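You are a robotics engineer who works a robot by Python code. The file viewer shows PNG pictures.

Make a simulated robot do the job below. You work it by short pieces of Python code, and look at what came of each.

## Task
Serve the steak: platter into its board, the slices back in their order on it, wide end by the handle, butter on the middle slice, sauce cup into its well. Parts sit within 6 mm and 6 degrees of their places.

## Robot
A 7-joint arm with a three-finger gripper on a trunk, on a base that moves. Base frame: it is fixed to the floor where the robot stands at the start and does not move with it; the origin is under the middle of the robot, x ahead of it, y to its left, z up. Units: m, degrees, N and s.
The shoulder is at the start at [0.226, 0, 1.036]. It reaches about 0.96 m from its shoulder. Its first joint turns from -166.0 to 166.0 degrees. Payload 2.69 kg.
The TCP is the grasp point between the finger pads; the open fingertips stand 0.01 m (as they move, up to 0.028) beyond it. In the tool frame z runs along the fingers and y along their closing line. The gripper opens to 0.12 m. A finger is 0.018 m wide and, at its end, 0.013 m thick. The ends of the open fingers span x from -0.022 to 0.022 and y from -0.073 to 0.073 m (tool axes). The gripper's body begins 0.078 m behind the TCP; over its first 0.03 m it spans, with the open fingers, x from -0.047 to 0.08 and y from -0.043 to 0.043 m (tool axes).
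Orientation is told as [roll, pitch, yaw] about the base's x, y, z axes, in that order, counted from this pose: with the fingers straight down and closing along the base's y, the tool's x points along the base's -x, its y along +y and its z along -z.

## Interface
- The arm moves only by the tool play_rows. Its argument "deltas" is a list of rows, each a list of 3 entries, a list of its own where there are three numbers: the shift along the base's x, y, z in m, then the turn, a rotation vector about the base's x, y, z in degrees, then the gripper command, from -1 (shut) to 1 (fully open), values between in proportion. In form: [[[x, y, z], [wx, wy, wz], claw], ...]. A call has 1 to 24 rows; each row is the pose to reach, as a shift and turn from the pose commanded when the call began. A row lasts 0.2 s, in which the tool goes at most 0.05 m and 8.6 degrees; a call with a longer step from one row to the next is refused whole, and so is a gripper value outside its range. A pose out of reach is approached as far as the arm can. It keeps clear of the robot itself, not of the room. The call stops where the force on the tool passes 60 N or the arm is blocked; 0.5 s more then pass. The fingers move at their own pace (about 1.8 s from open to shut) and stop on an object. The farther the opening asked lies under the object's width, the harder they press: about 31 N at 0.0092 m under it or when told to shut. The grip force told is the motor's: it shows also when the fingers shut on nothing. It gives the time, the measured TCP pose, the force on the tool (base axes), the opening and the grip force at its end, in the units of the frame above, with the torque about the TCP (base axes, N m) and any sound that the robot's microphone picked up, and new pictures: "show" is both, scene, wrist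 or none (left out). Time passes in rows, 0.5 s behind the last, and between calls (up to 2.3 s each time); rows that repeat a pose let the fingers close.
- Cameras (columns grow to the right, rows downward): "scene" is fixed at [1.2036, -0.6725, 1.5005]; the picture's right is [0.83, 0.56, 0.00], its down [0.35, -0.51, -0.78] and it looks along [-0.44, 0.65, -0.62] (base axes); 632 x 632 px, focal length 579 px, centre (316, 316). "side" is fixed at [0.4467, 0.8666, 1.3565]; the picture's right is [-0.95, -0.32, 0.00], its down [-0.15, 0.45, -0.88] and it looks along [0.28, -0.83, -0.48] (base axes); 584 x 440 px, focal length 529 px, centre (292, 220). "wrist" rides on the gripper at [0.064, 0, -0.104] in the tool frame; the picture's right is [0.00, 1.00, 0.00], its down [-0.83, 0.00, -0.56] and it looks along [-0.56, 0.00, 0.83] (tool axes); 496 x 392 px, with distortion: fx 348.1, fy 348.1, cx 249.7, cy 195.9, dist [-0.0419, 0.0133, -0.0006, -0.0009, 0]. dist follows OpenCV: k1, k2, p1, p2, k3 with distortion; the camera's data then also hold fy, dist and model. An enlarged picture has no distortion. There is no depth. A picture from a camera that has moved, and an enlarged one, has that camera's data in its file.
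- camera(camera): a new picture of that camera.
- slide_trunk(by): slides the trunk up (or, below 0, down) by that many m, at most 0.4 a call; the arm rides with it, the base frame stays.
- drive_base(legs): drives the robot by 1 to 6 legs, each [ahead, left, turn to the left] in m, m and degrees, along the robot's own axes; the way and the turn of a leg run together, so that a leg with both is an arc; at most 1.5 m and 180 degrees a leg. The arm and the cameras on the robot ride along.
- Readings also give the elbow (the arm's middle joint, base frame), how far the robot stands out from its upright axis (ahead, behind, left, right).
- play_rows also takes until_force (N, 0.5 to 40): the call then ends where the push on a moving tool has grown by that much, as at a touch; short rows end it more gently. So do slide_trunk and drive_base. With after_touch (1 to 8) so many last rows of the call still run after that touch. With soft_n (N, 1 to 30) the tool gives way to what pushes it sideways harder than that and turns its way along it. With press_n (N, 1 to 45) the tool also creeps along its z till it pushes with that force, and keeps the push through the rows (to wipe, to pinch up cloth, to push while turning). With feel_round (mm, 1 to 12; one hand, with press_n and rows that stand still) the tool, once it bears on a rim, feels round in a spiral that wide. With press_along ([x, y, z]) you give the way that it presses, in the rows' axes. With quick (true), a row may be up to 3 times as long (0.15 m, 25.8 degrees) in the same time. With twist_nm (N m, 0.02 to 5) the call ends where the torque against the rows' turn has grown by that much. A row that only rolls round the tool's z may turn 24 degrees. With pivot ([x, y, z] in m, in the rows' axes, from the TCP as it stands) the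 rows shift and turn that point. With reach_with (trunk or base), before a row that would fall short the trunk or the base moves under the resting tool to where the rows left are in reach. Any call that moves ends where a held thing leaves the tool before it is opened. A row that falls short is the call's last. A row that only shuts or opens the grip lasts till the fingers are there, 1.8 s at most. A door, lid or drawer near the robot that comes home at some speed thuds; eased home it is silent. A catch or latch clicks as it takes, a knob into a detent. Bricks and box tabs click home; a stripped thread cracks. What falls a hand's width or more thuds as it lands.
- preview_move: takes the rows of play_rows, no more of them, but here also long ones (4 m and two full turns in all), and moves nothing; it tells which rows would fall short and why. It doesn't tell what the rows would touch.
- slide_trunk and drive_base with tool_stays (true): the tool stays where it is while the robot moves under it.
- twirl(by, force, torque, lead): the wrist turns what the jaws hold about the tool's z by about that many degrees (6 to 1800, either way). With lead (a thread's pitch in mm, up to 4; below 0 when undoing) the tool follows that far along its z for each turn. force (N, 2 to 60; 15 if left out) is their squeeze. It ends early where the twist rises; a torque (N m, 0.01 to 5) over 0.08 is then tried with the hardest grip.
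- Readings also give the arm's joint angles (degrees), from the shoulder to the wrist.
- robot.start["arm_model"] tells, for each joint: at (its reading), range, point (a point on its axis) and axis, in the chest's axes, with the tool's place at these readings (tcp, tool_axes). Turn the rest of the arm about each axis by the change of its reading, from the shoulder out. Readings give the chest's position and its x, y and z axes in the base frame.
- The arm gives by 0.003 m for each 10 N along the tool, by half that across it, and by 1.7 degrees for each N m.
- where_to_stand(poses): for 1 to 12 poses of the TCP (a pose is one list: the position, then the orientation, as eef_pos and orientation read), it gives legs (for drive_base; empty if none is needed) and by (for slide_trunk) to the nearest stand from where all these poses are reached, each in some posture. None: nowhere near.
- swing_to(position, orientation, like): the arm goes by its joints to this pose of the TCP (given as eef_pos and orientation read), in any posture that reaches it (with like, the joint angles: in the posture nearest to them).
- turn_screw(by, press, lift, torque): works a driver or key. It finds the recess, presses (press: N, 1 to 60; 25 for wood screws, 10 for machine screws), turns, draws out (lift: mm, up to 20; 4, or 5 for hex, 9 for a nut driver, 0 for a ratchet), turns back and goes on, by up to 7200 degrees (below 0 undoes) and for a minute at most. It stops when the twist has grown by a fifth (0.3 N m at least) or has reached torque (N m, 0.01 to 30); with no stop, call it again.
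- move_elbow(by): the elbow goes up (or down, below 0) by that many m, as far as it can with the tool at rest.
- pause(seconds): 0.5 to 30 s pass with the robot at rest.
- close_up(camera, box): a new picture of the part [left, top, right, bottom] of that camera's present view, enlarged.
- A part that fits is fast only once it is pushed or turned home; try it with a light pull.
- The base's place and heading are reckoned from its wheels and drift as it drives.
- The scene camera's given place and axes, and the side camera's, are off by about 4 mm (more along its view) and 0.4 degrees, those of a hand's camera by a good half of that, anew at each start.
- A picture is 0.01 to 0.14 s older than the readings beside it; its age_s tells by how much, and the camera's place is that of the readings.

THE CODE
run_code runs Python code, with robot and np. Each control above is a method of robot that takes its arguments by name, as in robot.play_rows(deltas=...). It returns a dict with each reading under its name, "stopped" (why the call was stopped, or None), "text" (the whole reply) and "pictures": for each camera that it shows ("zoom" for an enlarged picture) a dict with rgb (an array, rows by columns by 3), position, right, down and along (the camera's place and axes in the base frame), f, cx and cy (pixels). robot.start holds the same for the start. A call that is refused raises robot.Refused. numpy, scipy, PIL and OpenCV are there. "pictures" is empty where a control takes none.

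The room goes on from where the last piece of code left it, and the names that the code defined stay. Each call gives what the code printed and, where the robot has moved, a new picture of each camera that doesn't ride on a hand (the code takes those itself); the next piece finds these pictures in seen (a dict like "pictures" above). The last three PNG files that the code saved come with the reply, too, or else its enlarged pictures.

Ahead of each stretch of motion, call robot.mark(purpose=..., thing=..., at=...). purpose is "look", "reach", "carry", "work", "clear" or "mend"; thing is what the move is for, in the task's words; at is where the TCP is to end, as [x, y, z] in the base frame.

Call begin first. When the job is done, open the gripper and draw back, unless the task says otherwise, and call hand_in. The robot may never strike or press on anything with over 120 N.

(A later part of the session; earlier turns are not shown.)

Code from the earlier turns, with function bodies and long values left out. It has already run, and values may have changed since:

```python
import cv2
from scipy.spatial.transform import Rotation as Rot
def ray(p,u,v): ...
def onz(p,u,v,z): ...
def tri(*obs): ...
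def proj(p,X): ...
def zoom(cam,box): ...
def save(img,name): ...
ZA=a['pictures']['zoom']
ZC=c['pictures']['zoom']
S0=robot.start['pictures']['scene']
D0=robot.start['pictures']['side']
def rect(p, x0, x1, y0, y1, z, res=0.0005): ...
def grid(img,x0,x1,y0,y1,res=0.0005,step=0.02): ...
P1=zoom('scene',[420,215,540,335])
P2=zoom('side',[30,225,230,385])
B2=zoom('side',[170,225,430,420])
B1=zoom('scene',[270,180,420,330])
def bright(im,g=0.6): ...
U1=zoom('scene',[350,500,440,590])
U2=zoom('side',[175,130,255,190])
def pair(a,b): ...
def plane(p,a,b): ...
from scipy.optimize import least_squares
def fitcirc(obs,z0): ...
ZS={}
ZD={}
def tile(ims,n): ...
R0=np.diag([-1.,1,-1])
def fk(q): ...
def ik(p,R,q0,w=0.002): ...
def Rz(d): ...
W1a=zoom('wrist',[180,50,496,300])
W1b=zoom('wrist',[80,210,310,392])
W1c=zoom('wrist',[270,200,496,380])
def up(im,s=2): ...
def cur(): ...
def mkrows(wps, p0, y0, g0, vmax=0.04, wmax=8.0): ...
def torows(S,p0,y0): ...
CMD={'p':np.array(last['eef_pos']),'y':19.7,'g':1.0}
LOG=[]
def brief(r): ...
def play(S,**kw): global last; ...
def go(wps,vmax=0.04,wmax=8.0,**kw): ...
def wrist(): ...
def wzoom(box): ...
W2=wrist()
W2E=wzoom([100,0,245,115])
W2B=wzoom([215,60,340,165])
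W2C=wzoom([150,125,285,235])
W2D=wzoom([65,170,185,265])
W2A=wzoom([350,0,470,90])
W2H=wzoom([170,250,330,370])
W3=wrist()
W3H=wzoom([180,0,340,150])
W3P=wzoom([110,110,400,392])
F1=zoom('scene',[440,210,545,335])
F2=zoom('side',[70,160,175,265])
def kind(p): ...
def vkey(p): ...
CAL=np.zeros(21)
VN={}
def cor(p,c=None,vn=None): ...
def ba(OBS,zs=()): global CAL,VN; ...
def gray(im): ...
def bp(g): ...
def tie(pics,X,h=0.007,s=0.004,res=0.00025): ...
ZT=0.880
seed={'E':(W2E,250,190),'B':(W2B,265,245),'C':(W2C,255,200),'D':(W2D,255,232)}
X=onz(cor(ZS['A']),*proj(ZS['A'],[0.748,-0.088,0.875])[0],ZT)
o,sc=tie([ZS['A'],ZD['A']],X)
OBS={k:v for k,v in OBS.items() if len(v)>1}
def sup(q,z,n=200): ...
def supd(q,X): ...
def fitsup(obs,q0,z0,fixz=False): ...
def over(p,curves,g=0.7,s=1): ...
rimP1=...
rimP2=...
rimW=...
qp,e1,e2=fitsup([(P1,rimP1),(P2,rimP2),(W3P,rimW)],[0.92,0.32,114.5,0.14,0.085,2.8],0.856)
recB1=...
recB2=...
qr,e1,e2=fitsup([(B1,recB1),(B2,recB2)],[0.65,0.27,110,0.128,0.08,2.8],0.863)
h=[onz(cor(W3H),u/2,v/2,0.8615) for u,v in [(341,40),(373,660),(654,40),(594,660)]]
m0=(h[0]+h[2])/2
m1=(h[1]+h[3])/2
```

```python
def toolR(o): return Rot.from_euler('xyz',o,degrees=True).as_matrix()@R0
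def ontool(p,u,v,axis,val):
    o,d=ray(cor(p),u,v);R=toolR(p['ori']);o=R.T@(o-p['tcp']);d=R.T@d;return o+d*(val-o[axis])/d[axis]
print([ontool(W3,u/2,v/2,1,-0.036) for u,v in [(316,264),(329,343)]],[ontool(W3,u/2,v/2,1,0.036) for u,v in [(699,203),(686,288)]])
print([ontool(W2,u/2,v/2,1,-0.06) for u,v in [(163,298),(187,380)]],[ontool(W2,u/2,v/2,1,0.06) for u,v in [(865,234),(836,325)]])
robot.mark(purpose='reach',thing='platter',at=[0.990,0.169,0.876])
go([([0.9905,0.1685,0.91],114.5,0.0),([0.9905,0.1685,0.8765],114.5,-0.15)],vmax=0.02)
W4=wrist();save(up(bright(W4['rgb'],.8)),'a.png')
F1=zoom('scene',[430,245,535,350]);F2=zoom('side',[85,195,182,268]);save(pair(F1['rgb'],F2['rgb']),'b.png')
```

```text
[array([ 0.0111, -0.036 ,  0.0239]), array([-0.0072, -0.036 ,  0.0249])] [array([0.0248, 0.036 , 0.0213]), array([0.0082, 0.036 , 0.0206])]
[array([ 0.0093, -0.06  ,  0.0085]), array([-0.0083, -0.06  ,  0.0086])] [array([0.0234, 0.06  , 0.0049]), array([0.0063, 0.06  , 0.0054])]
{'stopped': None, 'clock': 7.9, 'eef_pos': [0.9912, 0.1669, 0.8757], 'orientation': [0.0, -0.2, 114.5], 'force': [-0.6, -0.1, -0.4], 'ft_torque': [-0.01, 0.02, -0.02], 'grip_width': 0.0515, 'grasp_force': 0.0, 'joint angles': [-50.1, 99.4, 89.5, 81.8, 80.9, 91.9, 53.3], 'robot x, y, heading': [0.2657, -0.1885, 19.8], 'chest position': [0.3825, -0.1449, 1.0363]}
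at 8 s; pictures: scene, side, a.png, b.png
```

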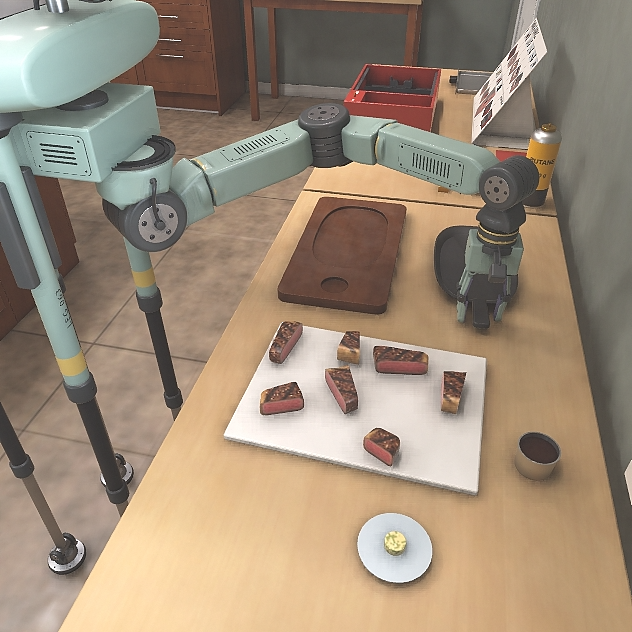

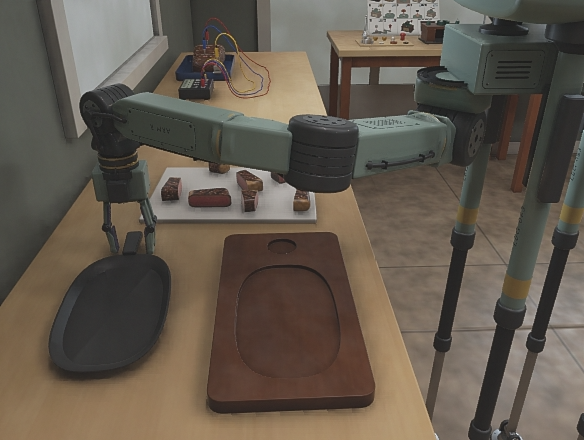

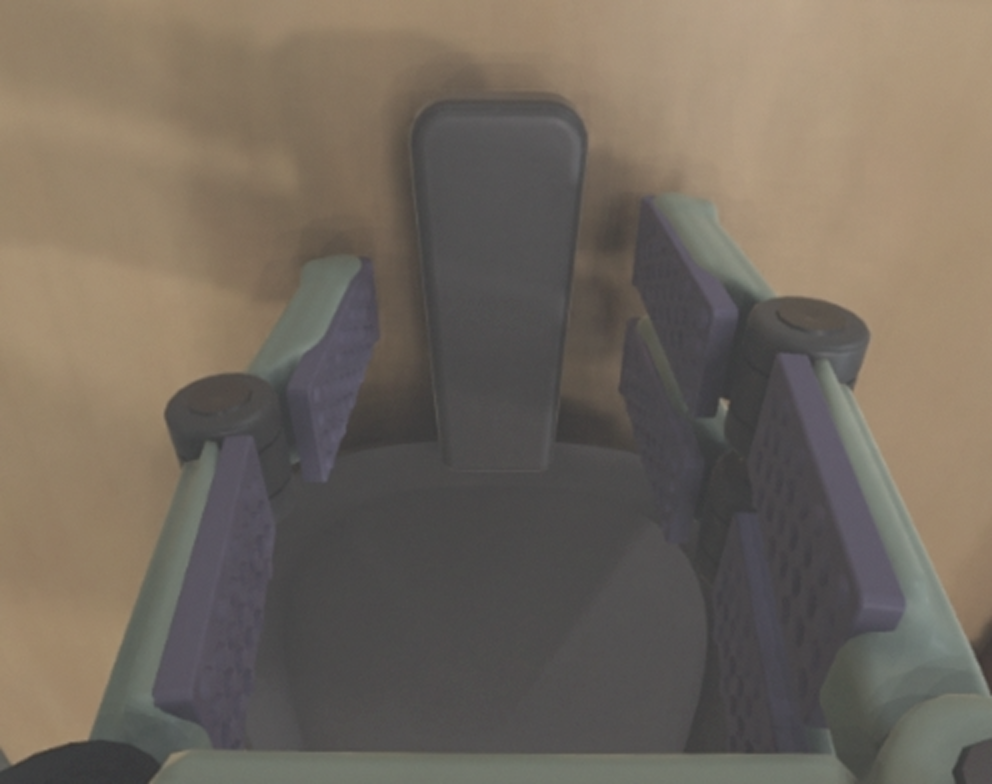

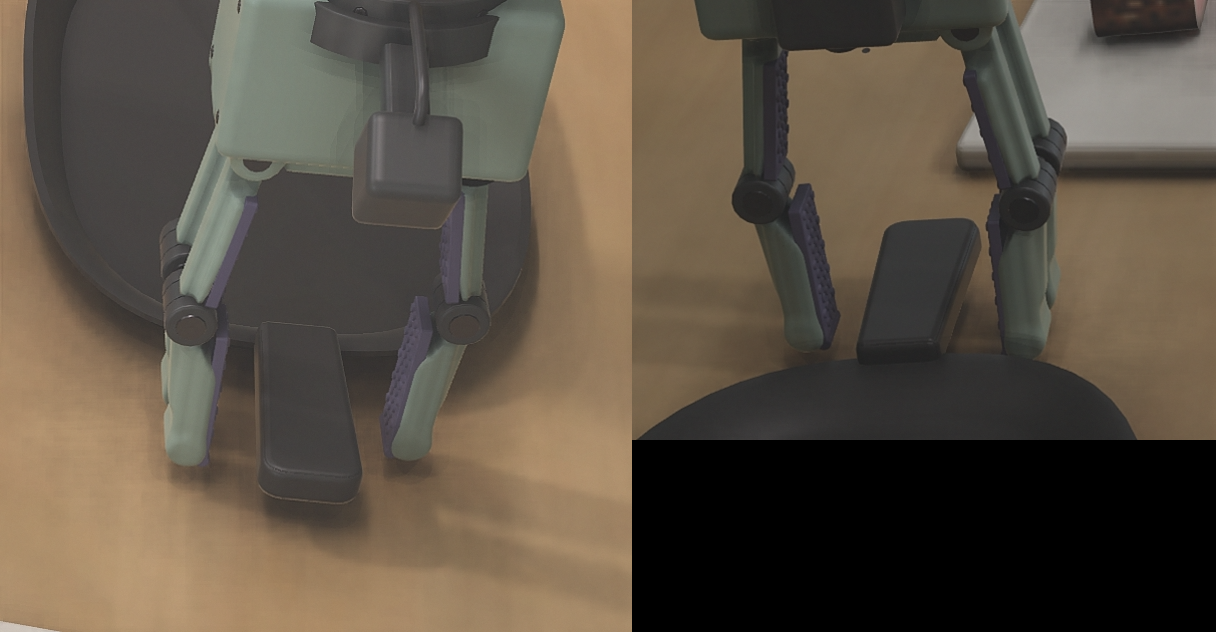

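```python
def grip(g,n=1):
    return play([(CMD['p'].copy(),CMD['y'],g)]*n)
grip(-1)
W5=wrist()
robot.mark(purpose='carry',thing='platter',at=[0.60,0.425,0.894])
go([(CMD['p']+[0,0,0.02],114.5,-1)],vmax=0.007)
W6=wrist();save(pair(bright(W5['rgb'],.8),bright(W6['rgb'],.8)),'a.png')
F1=zoom('scene',[420,215,545,340]);F2=zoom('side',[30,195,240,390]);save(pair(F1['rgb'],bright(F2['rgb'],.8)),'b.png')
```

```text
{'stopped': None, 'clock': 8.9, 'eef_pos': [0.9912, 0.1683, 0.8748], 'orientation': [0.0, -0.2, 114.5], 'force': [0.9, -0.7, 0.3], 'ft_torque': [-0.04, -0.02, -0.03], 'grip_width': 0.0275, 'grasp_force': 31.1, 'joint angles': [-50.2, 99.4, 89.5, 81.8, 81.0, 91.9, 53.4], 'robot x, y, heading': [0.2657, -0.1885, 19.8], 'chest position': [0.3826, -0.1449, 1.0363]}
{'stopped': None, 'clock': 10.0, 'eef_pos': [0.9906, 0.1685, 0.8967], 'orientation': [0.1, 0.1, 113.9], 'force': [1.9, -0.3, -4.3], 'ft_torque': [-0.05, 0.02, -0.27], 'grip_width': 0.0275, 'grasp_force': 30.7, 'joint angles': [-50.0, 100.8, 88.2, 80.8, 79.5, 93.5, 54.5], 'robot x, y, heading': [0.2657, -0.1885, 19.8], 'chest position': [0.3828, -0.1448, 1.0363]}
at 10 s; pictures: scene, side, a.png, b.png
```

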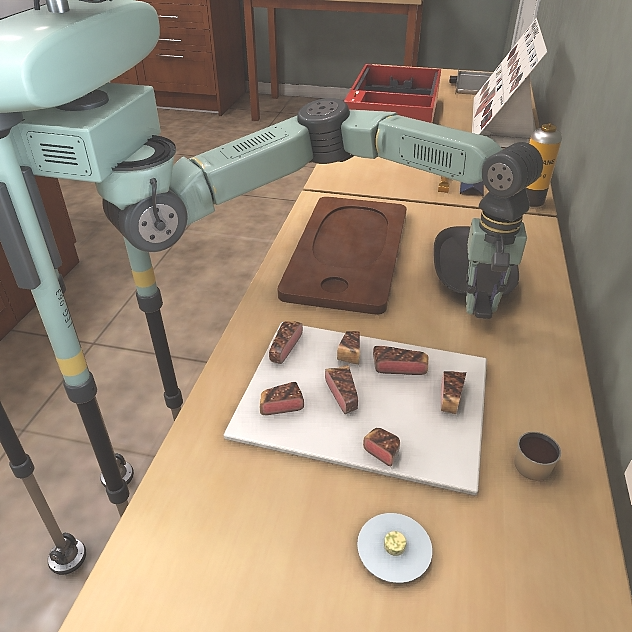

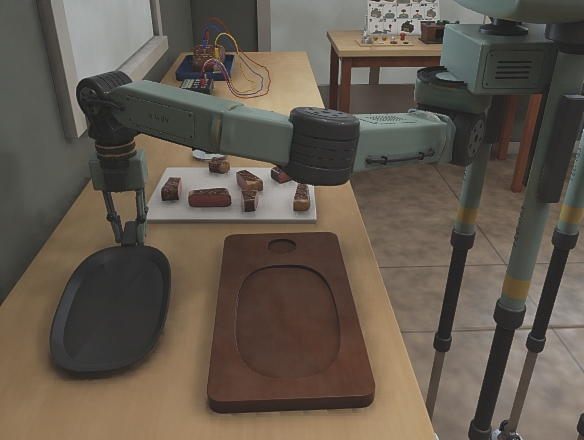

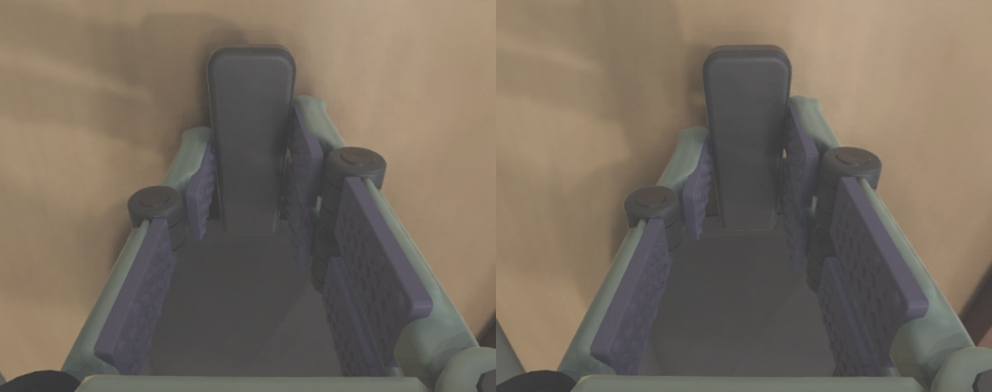

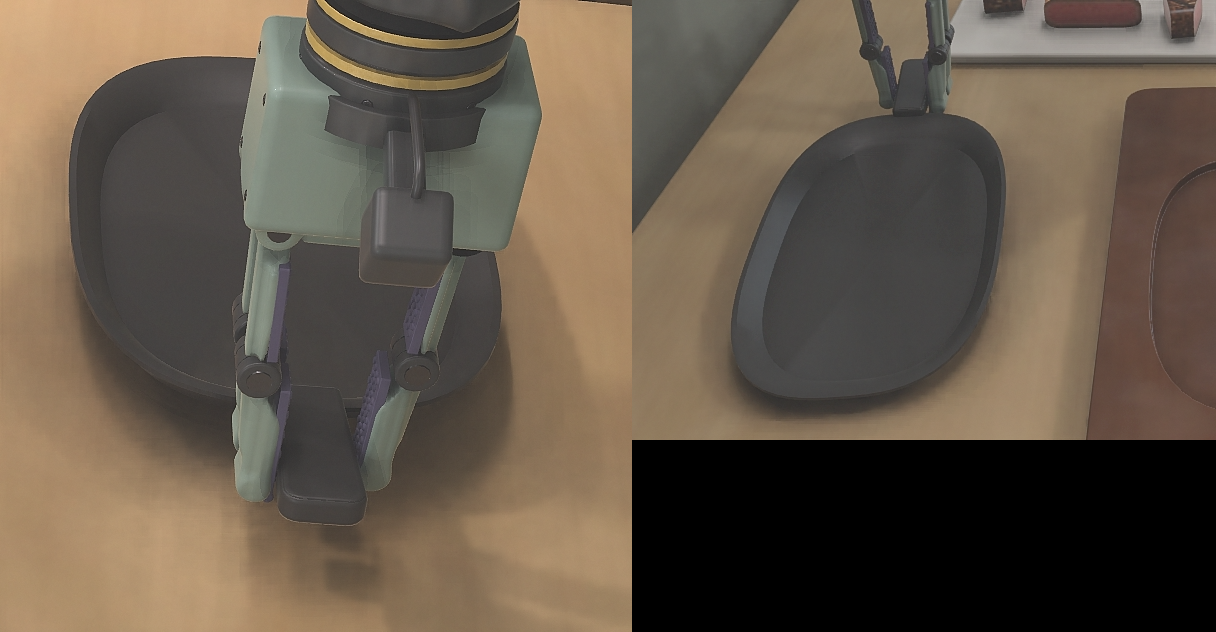

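```python
r=robot.pause(seconds=1.5);last=r;print(r['text'])
W7=wzoom([170,30,340,260]);save(up(bright(W7['rgb'],.7)),'a.png')
F2=zoom('side',[85,205,182,278]);save(up(bright(F2['rgb'],.6)),'b.png')
```

```text
clock: 11.5
eef_pos: [0.9915, 0.169, 0.8972]
orientation: [0.1, -0.1, 113.9]
force: [1.9, 0.2, -5.1]
mean force: [0.99, 0.37, -4.19]
ft_torque: [0.02, 0.02, -0.29]
grip_width: 0.0275
grasp_force: 30.9
joint angles: [-49.9, 100.8, 88.3, 80.7, 79.6, 93.6, 54.4]
elbow: [0.6358, 0.2077, 1.1046]
trunk travel left (down, up): [-0.613, 0.0]
robot x, y, heading: [0.2657, -0.1885, 19.8]
stands out: [0.856, 0.306, 0.317, 0.306]
chest position: [0.3828, -0.1448, 1.0363]
chest axes: [[0.9415, 0.3369, -0.0005], [-0.3369, 0.9415, 0.0], [0.0004, 0.0002, 1.0]]
at 11 s; pictures: scene, side, a.png, b.png
```

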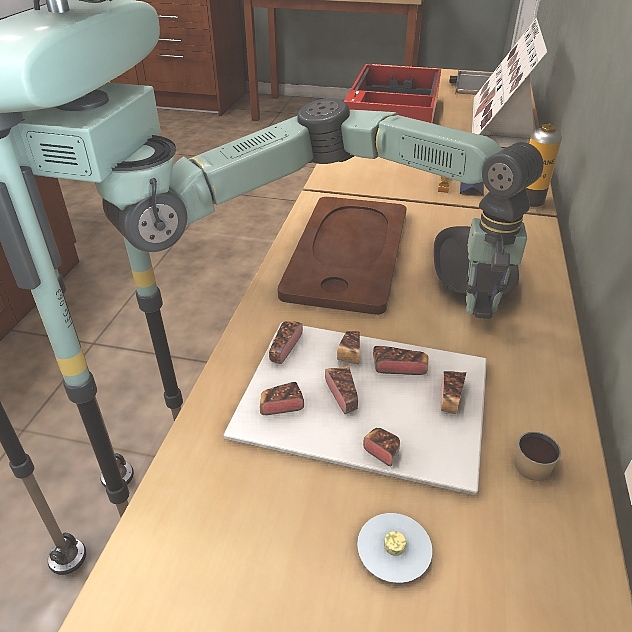

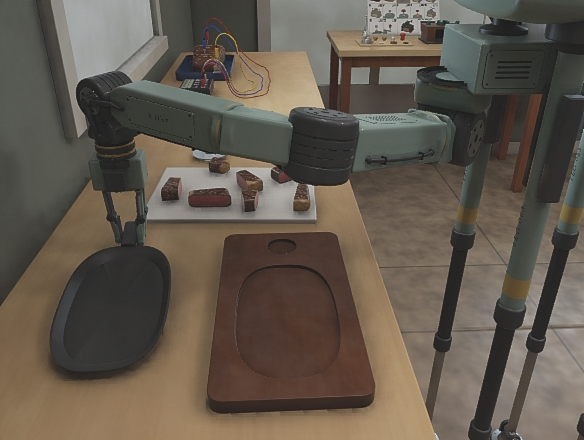

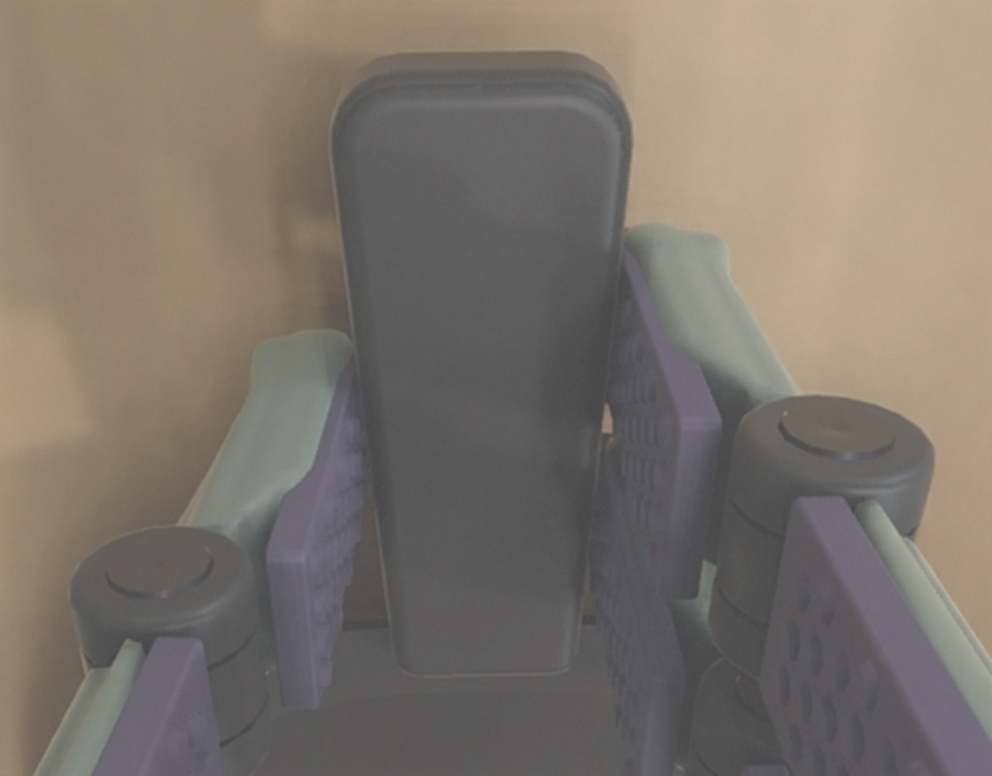

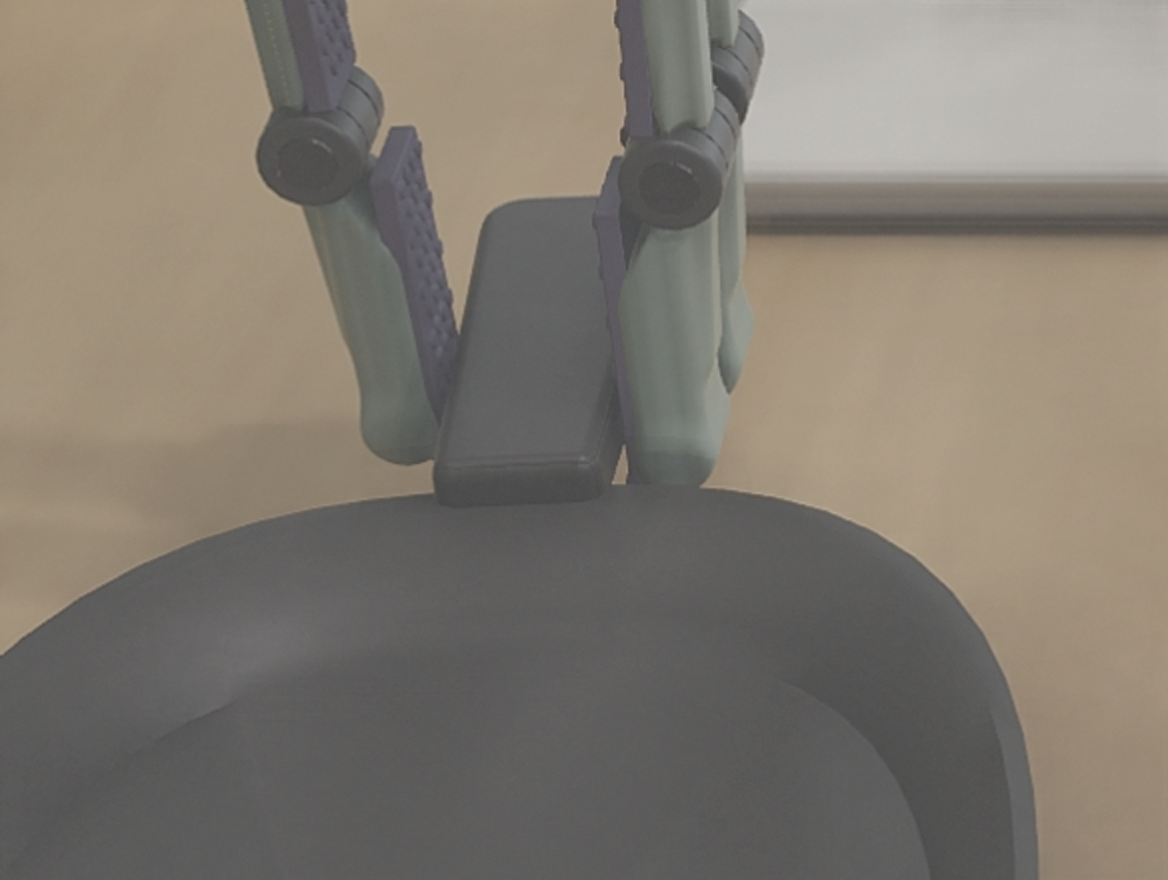

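```python
from scipy.spatial.transform import Slerp
def RZ(d): return Rot.from_euler('z',d,degrees=True)
def RA(ax,d): return Rot.from_rotvec(np.array(ax,float)/np.linalg.norm(ax)*np.radians(d))
def dirv(d): return np.array([np.cos(np.radians(d)),np.sin(np.radians(d)),0])
CMD={'p':CMD['p'].copy(),'R':RZ(CMD['y']),'g':CMD['g']}
def asR(r): return r if isinstance(r,Rot) else RZ(r)
def mkrows(wps,vmax=0.04,wmax=8.0,start=None):
    pts=[start or (CMD['p'],CMD['R'],CMD['g'])]+[(np.array(p,float),asR(r),g) for p,r,g in wps];out=[]
    for (a,ra,ga),(b,rb,gb) in zip(pts[:-1],pts[1:]):
        w=(rb*ra.inv()).as_rotvec()
        n=max(1,int(np.ceil(max(np.linalg.norm(b-a)/vmax,np.degrees(np.linalg.norm(w))/wmax)-1e-9)))
        for i in range(1,n+1):
            t=i/n;out.append((a+(b-a)*t,Rot.from_rotvec(w*t)*ra,ga+(gb-ga)*t))
    return out
def torows(S):
    return [[[float(v) for v in (p-CMD['p'])],[float(v) for v in np.degrees((r*CMD['R'].inv()).as_rotvec())],float(np.clip(g,-1,1))] for p,r,g in S]
def brief(r):
    print(r['stopped'],'t',r['clock'],'p',r['eef_pos'],'o',r['orientation'],'F',r['force'],r.get('mean force',''),'T',r['ft_torque'],'w',r['grip_width'],r['grasp_force'],'q',r['joint angles'],'err',np.round((np.array(r['eef_pos'])-CMD['p'])*1000,1))
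    extra=[l for l in r['text'].split('\n') if l.split(':')[0] not in ('clock','eef_pos','orientation','force','mean force','ft_torque','grip_width','grasp_force','joint angles','elbow','trunk travel left (down, up)','robot x, y, heading','stands out','chest position','chest axes')]
    if extra: print('  !!',extra)
def play(S,**kw):
    global last
    k=int(np.ceil(len(S)/24));n=int(np.ceil(len(S)/k))
    for i in range(0,len(S),n):
        ch=S[i:i+n]
        r=robot.play_rows(deltas=torows(ch),**kw);last=r;LOG.append(r)
        if r['stopped']:
            print('STOP',r['text']);CMD['p']=np.array(r['eef_pos']);CMD['R']=Rot.from_euler('xyz',r['orientation'],degrees=True);CMD['g']=ch[-1][2];return r
        CMD['p'],CMD['R'],CMD['g']=ch[-1]
    brief(r);return r
def go(wps,vmax=0.04,wmax=8.0,**kw): return play(mkrows(wps,vmax,wmax),**kw)
def grip(g,n=1): return play([(CMD['p'].copy(),CMD['R'],g)]*n)
def gw(w): return w/0.06-1
def preview(S): print(robot.preview_move(deltas=torows(S))['text'])
tail=onz(cor(W4),499/2,101/2,0.860);root=onz(cor(W4),497/2,472/2,0.8625);print(tail,root,np.linalg.norm((tail-root)[:2]))
mid=(tail+root)/2
robot.mark(purpose='mend',thing='platter',at=[round(float(mid[0]),3),round(float(mid[1]),3),0.881])
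go([([0.9905,0.1685,0.876],114.5,-1)],vmax=0.007)
grip(gw(0.045))
lean=RA(dirv(24.5),3)   # top leans to the tail
print('tool z',(lean*RZ(24.5)).apply([0,0,-1]))
go([([0.9905,0.1685,0.900],114.5,gw(0.055)),([mid[0],mid[1],0.908],lean*RZ(60),gw(0.086)),([mid[0],mid[1],0.898],lean*RZ(24.5),gw(0.086))])
W8=wrist();save(up(bright(W8['rgb'],.7)),'a.png')
F1=zoom('scene',[430,245,535,350]);F2=zoom('side',[85,195,182,268]);save(pair(bright(F1['rgb'],.7),bright(F2['rgb'],.7)),'b.png')
```

```text
[1.0074 0.1316 0.86  ] [0.9757 0.201  0.8625] 0.07634693956857565
None t 12.5 p [0.9912, 0.1705, 0.876] o [-0.2, -0.3, 114.0] F [1.2, -0.4, -4.3]  T [0.26, -0.02, -0.33] w 0.0275 31.4 q [-50.2, 99.5, 89.6, 81.7, 81.1, 91.8, 54.0] err [0.7 2.  0. ]
  !! ["joints allow a turn about the tool's z of: [110.0, -230.0]"]
None t 13.1 p [0.9911, 0.1682, 0.8766] o [0.2, 0.2, 114.3] F [0.0, 0.3, -0.1] [0.41, -0.27, -0.96] T [-0.07, 0.01, -0.02] w 0.0448 0.1 q [-50.2, 99.3, 89.4, 81.5, 80.7, 92.0, 53.8] err [ 0.6 -0.3  0.6]
  !! ["joints allow a turn about the tool's z of: [110.0, -230.0]"]
tool z [-0.0217  0.0476 -0.9986]
None t 16.1 p [0.992, 0.1664, 0.8979] o [3.1, 0.2, 24.5] F [0.4, -0.2, 1.3]  T [-0.02, -0.01, 0.02] w 0.0855 0.1 q [-48.5, 99.4, 86.4, 80.9, 83.7, 97.0, 142.4] err [ 0.4  0.1 -0.1]
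  !! ["joints allow a turn about the tool's z of: [30.0, -320.0]"]
at 16 s; pictures: scene, side, a.png, b.png
```

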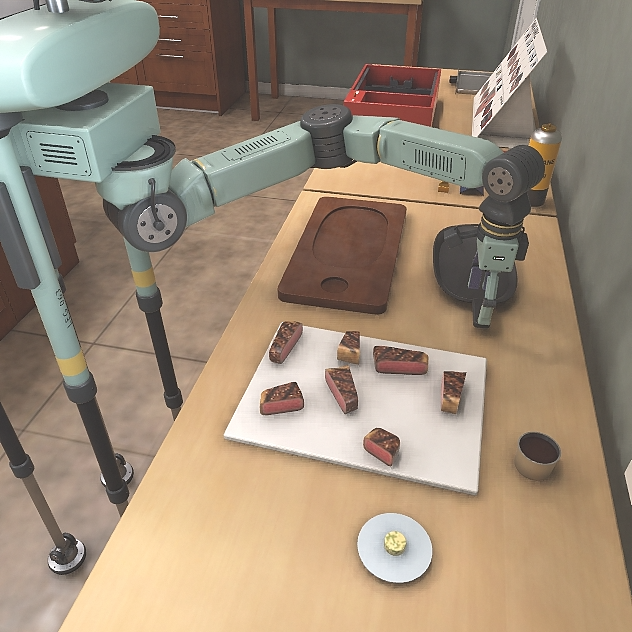

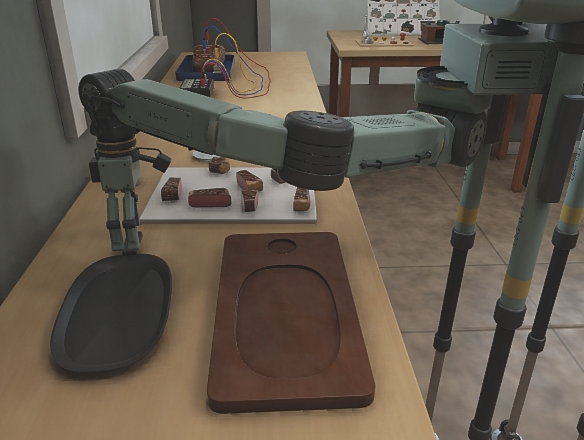

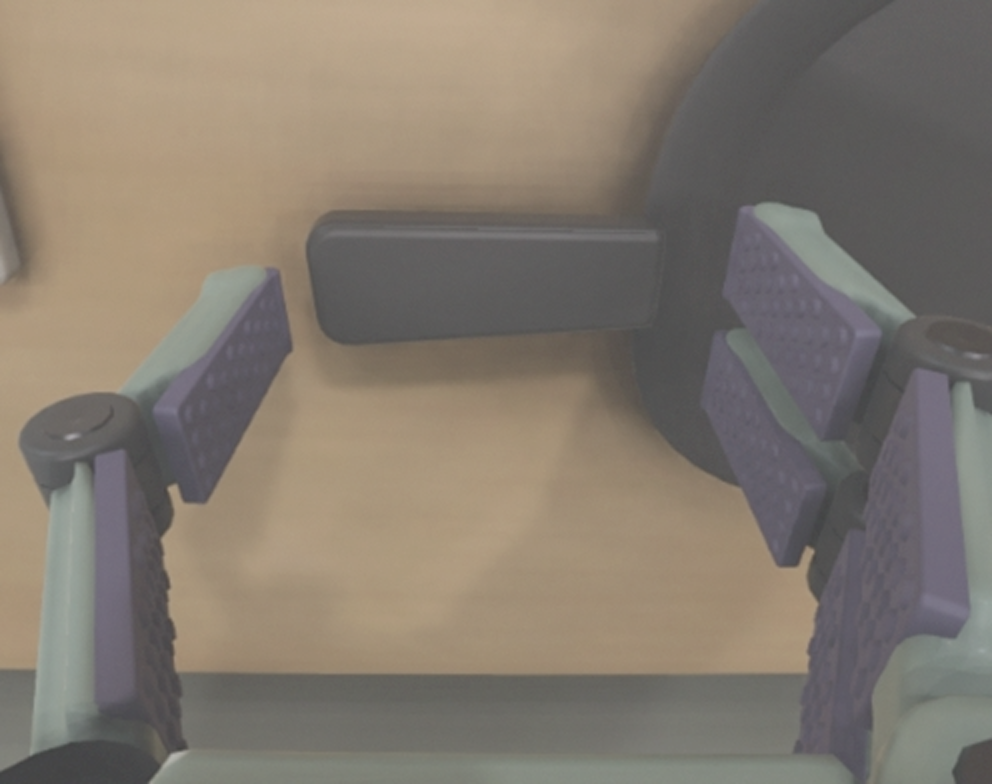

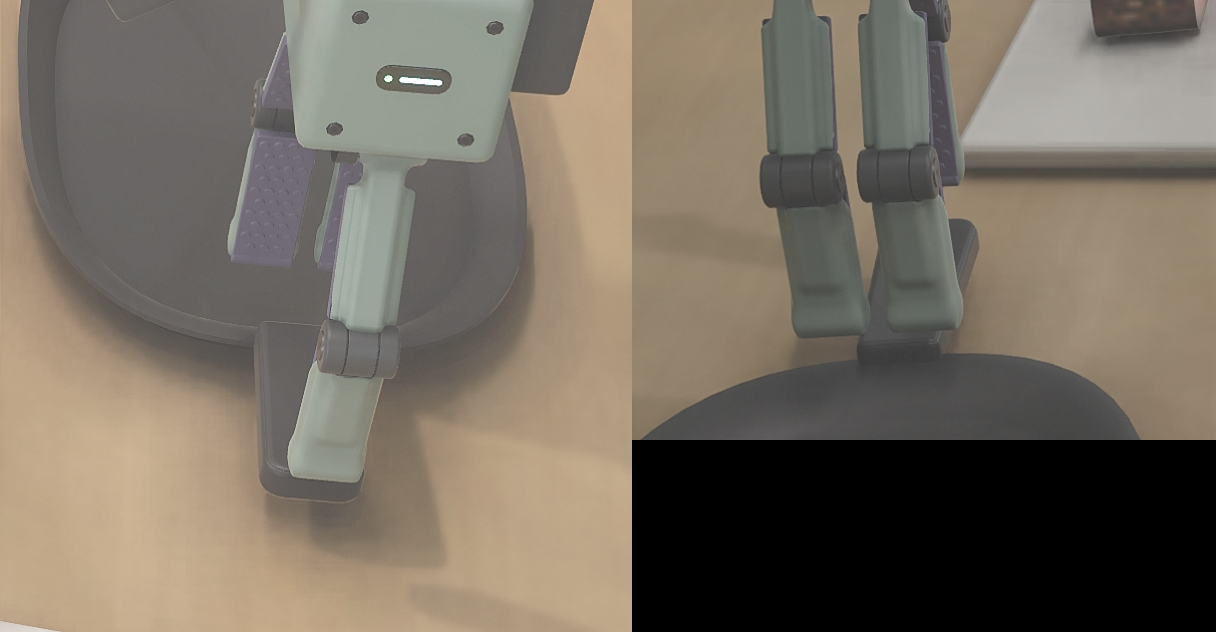

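```python
W8z=wzoom([130,80,400,230]);print(W8z['rgb'].shape);save(up(bright(W8z['rgb'],.6)),'a.png')
W8y=wzoom([300,85,400,185]);save(up(bright(W8y['rgb'],.6)),'b.png')
R8=toolR(W8['ori'])
for n,o in {'pair x+22':[(F1,231,262),(W8,742/2,207/2)],'pair x+4':[(F1,291,266),(W8,724/2,290/2)],'pair x-4':[(F1,318,268),(W8,716/2,333/2)],'single x+9':[(F2,958-632,183),(W8,279/2,270/2)],'pair root':[(F1,256,129),(W8,862/2,333/2)]}.items():
    X,e=tri(*[(cor(p),u,v) for p,u,v in o]);print(n,X,e,R8.T@(X-W8['tcp']))
for n,o in {'root near':[(F1,261,323),(F2,938-632,343),(W8,659/2,233/2)],'root far':[(F2,860-632,344),(W8,653/2,324/2)]}.items():
    X,e=tri(*[(cor(p),u,v) for p,u,v in o]);print(n,X,e)
print('tail',onz(cor(W8),313/2,290/2,0.860))
```

```text
(388, 496, 3)
pair x+22 [0.953  0.2004 0.8748] [0.0004, 0.0004] [0.0212 0.0458 0.0257]
pair x+4 [0.9692 0.2073 0.8754] [0.0001, 0.0001] [0.0037 0.0454 0.025 ]
pair x-4 [0.9772 0.2102 0.8765] [0.0007, 0.0007] [-0.0048  0.0448  0.0239]
single x+9 [1.0001 0.1248 0.8756] [0.0001, 0.0001] [ 0.0098 -0.0424  0.0201]
pair root [0.9533 0.1983 0.9252] [0.0006, 0.0006] [ 0.0221  0.0465 -0.0247]
root near [0.967  0.1926 0.863 ] [0.0011, 0.001, 0.0011]
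root far [0.9851 0.2027 0.8658] [0.0, 0.0]
tail [1.0099 0.1316 0.86  ]
at 16 s; pictures: a.png, b.png
```

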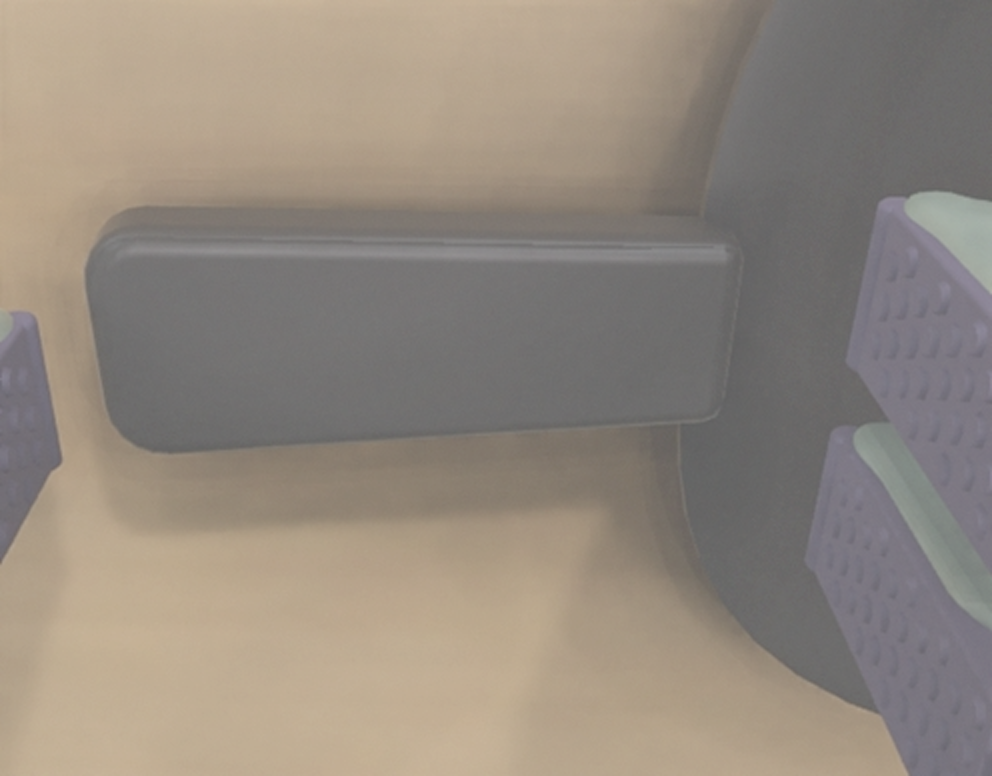

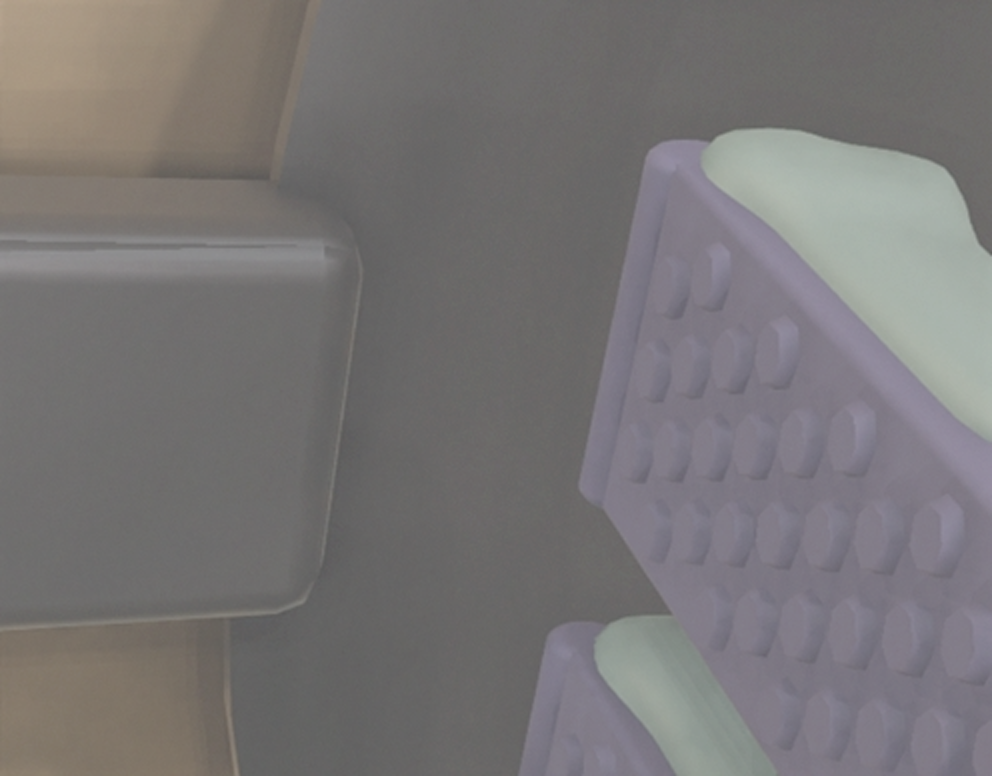

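```python
h=[onz(cor(W8z),u/2,v/2,0.8625) for u,v in [(170,238),(700,243),(170,451),(700,421),(97,345),(733,335)]]
m0=(h[0]+h[2])/2;m1=(h[1]+h[3])/2;ha=np.degrees(np.arctan2(*(m1-m0)[1::-1]));print(np.array(h),ha,np.linalg.norm(h[4]-h[5]))
ax=dirv(ha);c=(m0+m1)/2;c=c+ax*(((h[4]+h[5])/2-c)@ax);print('centre',c)
Rg=lean*RZ(ha-90)
pg=c-Rg.as_matrix()@R0@np.array([0,0.001,0.022]);pg[2]=0.8825;print(pg)
go([(pg,Rg,gw(0.085))],vmax=0.008)
grip(-1)
W9=wrist();W9z=wzoom([130,80,400,230]);save(up(bright(W9z['rgb'],.6)),'a.png')
F1=zoom('scene',[430,245,535,350]);F2=zoom('side',[85,195,182,268]);save(pair(bright(F1['rgb'],.7),bright(F2['rgb'],.7)),'b.png')
```

```text
[[0.9918 0.135  0.8625]
 [0.968  0.1905 0.8625]
 [1.018  0.1436 0.8625]
 [0.988  0.2027 0.8625]
 [1.0077 0.1313 0.8625]
 [0.9763 0.2003 0.8625]] 115.12785522861238 0.07581116138333649
centre [0.9924 0.1659 0.8625]
[0.9933 0.164  0.8825]
None t 16.9 p [0.9933, 0.1628, 0.8819] o [3.1, 0.2, 25.1] F [0.2, 0.2, 0.1]  T [-0.01, 0.0, -0.02] w 0.0855 0.2 q [-48.3, 98.2, 87.4, 81.4, 84.6, 95.8, 141.3] err [ 0.  -1.2 -0.6]
  !! ["joints allow a turn about the tool's z of: [30.0, -320.0]"]
None t 17.9 p [0.9931, 0.163, 0.8821] o [3.1, 0.2, 25.1] F [0.5, 0.3, 0.3] [0.18, 0.28, 0.02] T [0.06, 0.09, 0.03] w 0.0764 30.7 q [-48.3, 98.2, 87.4, 81.4, 84.6, 95.8, 141.3] err [-0.2 -1.  -0.4]
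  !! ["joints allow a turn about the tool's z of: [30.0, -320.0]"]
at 18 s; pictures: scene, side, a.png, b.png
```

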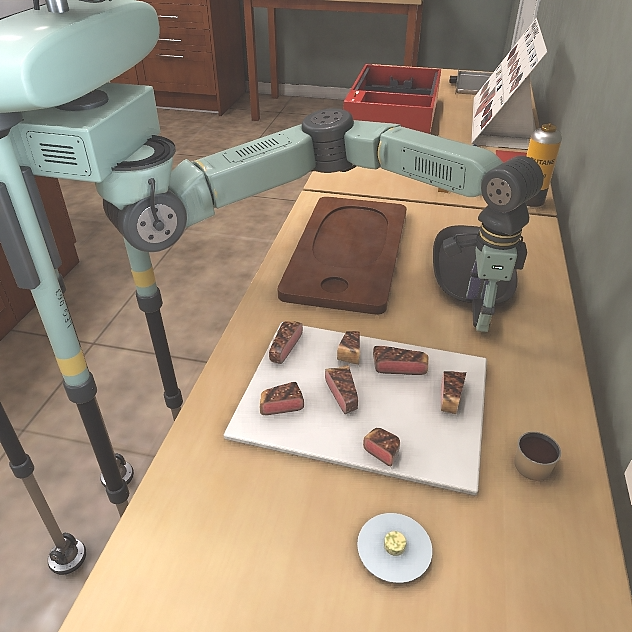

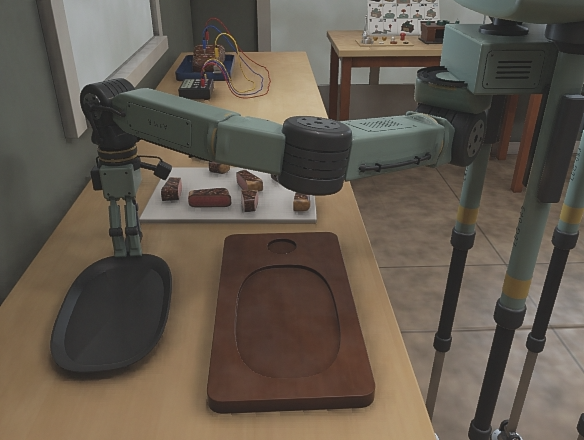

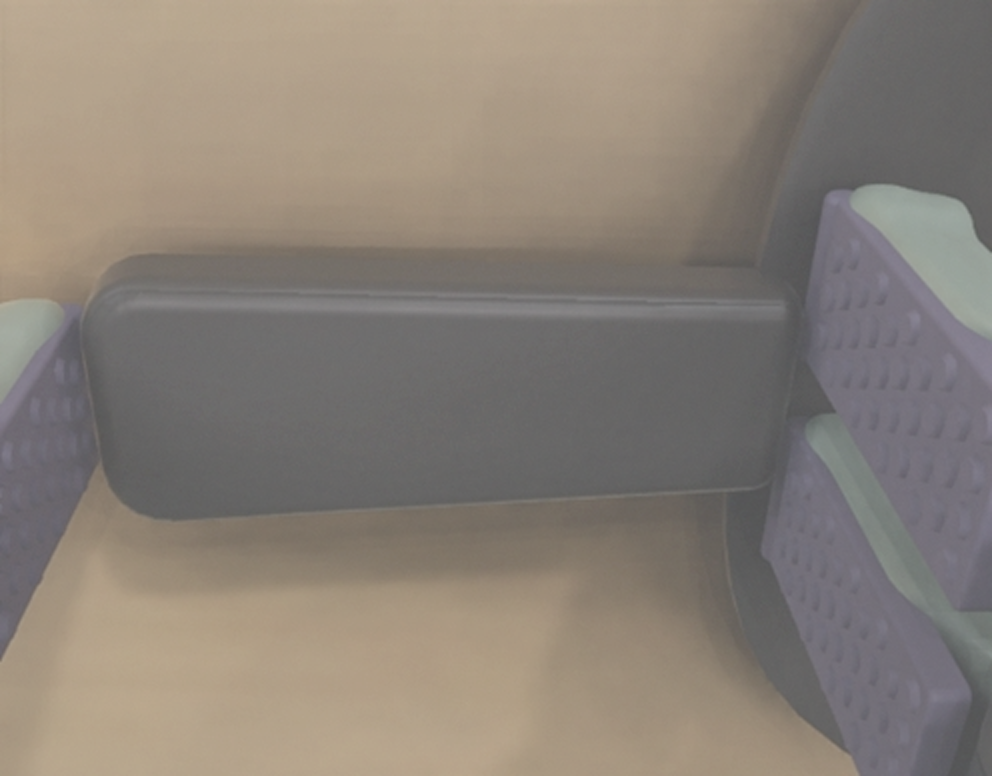

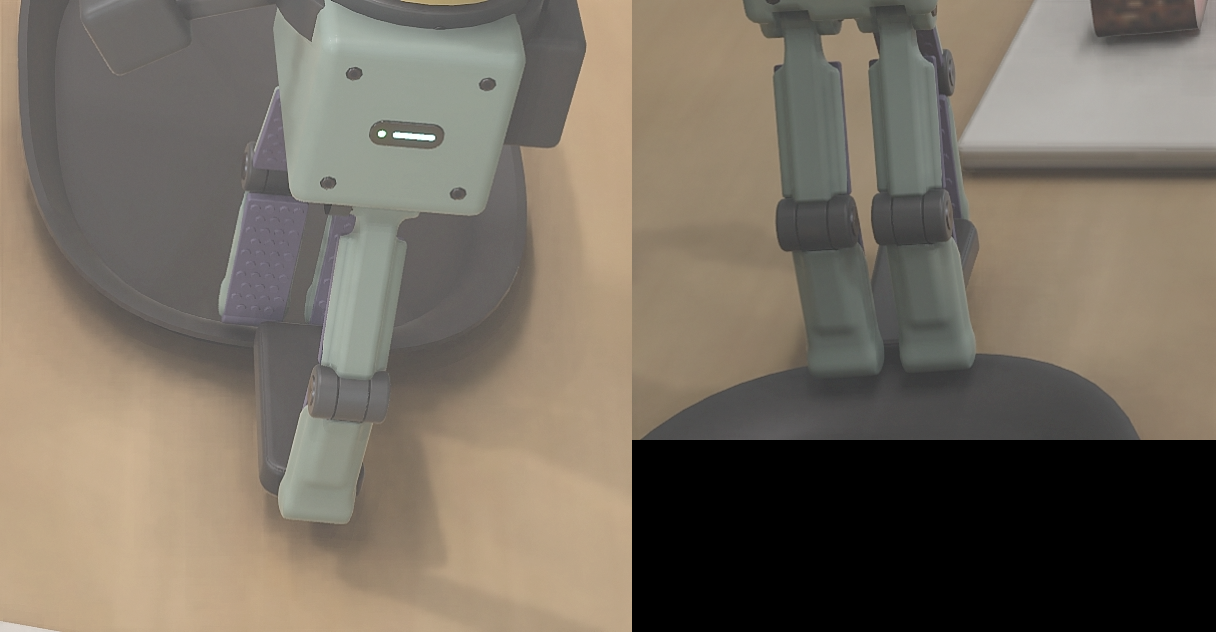

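```python
F3=zoom('scene',[458,285,500,327]);W9y=wzoom([300,85,400,185]);W9x=wzoom([115,100,215,200])
save(pair(bright(F3['rgb'],.6),up(bright(W9y['rgb'],.6),1.6)),'a.png');save(up(bright(W9x['rgb'],.6)),'b.png')
R9=toolR(W9['ori'])
for n,o in {'pair x+22':[(F1,224,318),(W9z,828/2,196/2)],'pair x+4':[(F1,283,322),(W9z,806/2,358/2)],'root near':[(F1,262,324),(W9z,795/2,305/2)]}.items():
    X,e=tri(*[(cor(p),u,v) for p,u,v in o]);print(n,X,e,R9.T@(X-W9['tcp']))
print(F3['rgb'].shape,F3['f'])
```

```text
pair x+22 [0.9568 0.1904 0.861 ] [0.0, 0.0] [0.0212 0.039  0.0233]
pair x+4 [0.9727 0.1987 0.8609] [0.0002, 0.0002] [0.0032 0.0398 0.0234]
root near [0.9679 0.1938 0.8612] [0.0002, 0.0002] [0.0097 0.0374 0.023 ]
(632, 632, 3) 8715.4
at 18 s; pictures: a.png, b.png
```

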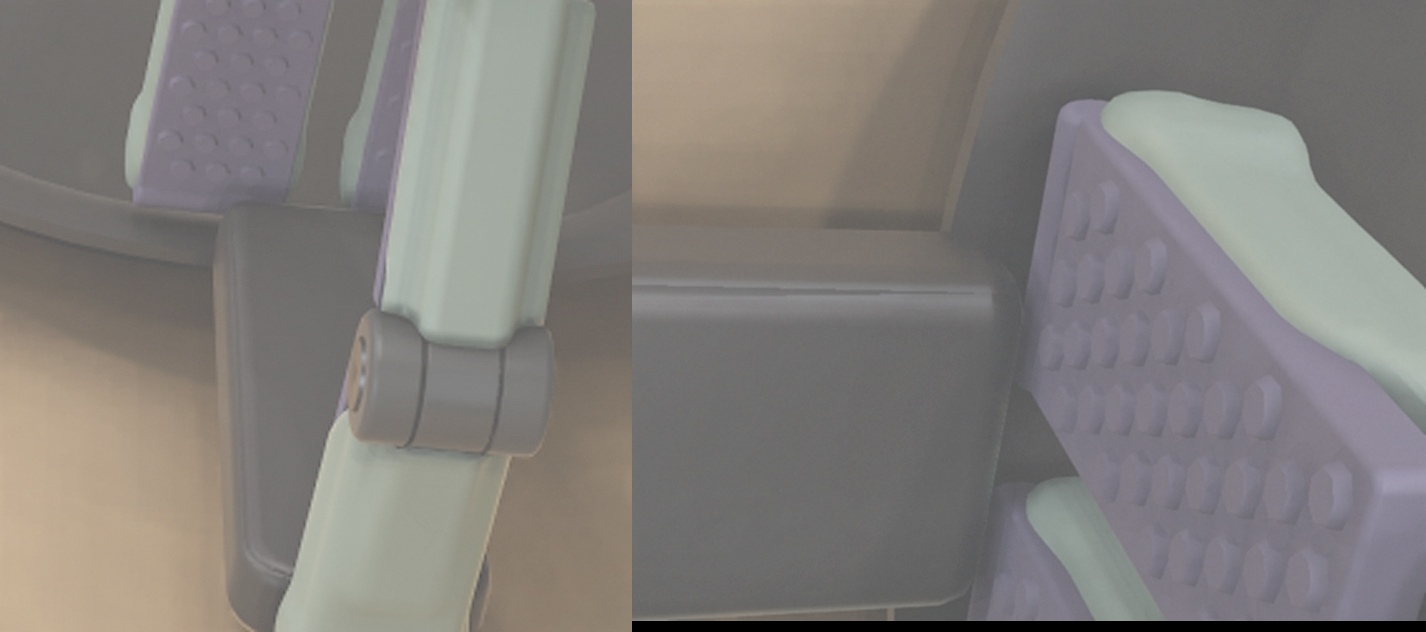

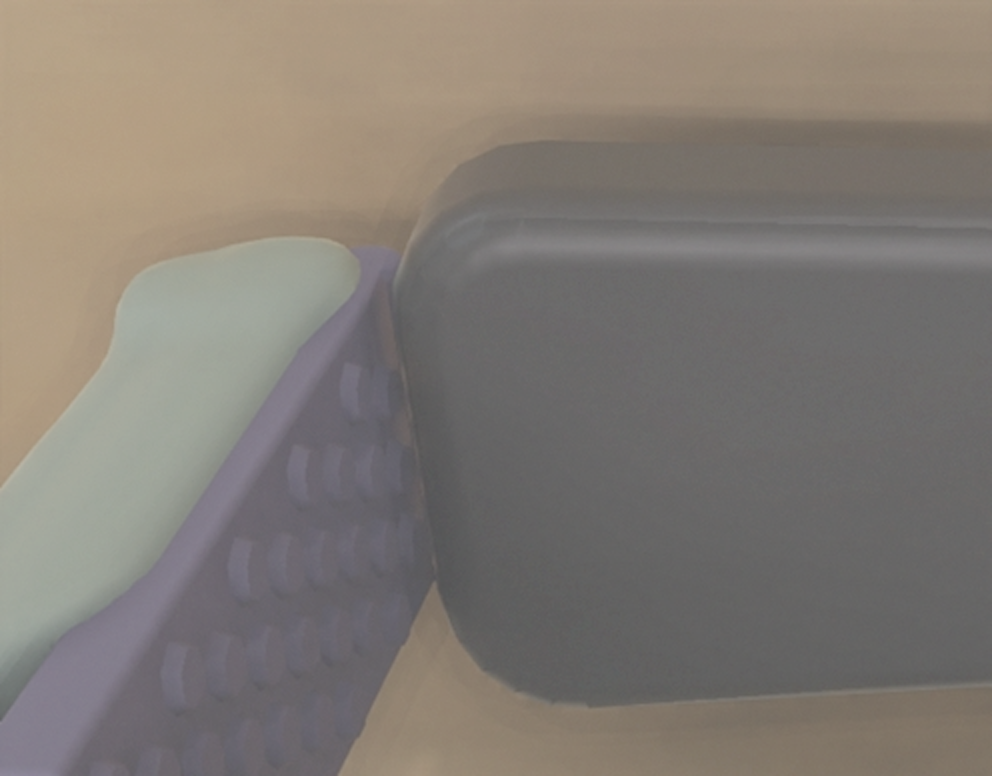

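```python
def brief(r):
    print(r['stopped'],'t',r['clock'],'p',r['eef_pos'],'o',r['orientation'],'F',r['force'],r.get('mean force',''),'T',r['ft_torque'],'w',r['grip_width'],r['grasp_force'],'q',r['joint angles'],'err',np.round((np.array(r['eef_pos'])-CMD['p'])*1000,1))
    extra=[l for l in r['text'].split('\n') if l.split(':')[0] not in ('clock','eef_pos','orientation','force','mean force','ft_torque','grip_width','grasp_force','joint angles','elbow','trunk travel left (down, up)','robot x, y, heading','stands out','chest position','chest axes',"joints allow a turn about the tool's z of")]
    if extra: print('  !!',extra)
grip(gw(0.081))
go([(CMD['p']+[0,0,-0.0018],Rg,gw(0.081))])
grip(-1)
F3=zoom('scene',[458,285,500,327]);W9y=wzoom([300,85,400,185])
save(pair(bright(F3['rgb'],.6),up(bright(W9y['rgb'],.6),1.6)),'a.png')
W9=wrist();W9z=wzoom([130,80,400,230])
```

```text
None t 18.7 p [0.9931, 0.163, 0.882] o [3.1, 0.2, 25.1] F [-0.5, -0.3, 0.5] [0.06, 0.2, 0.47] T [0.01, 0.01, 0.01] w 0.0808 0.0 q [-48.3, 98.2, 87.4, 81.4, 84.6, 95.8, 141.3] err [-0.2 -1.  -0.5]
None t 19.3 p [0.9932, 0.1642, 0.8819] o [3.1, 0.2, 25.1] F [0.6, -0.5, -0.2]  T [0.02, -0.02, 0.01] w 0.0808 0.1 q [-48.3, 98.1, 87.5, 81.4, 84.7, 95.7, 141.3] err [-0.1  0.2  1.2]
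None t 20.3 p [0.9932, 0.1642, 0.8817] o [3.1, 0.2, 25.1] F [0.7, 0.2, -0.1] [-0.02, -0.02, 0.11] T [0.01, 0.22, 0.01] w 0.0765 30.2 q [-48.3, 98.1, 87.5, 81.4, 84.7, 95.7, 141.3] err [-0.1  0.2  1. ]
at 20 s; pictures: scene, side, a.png
```

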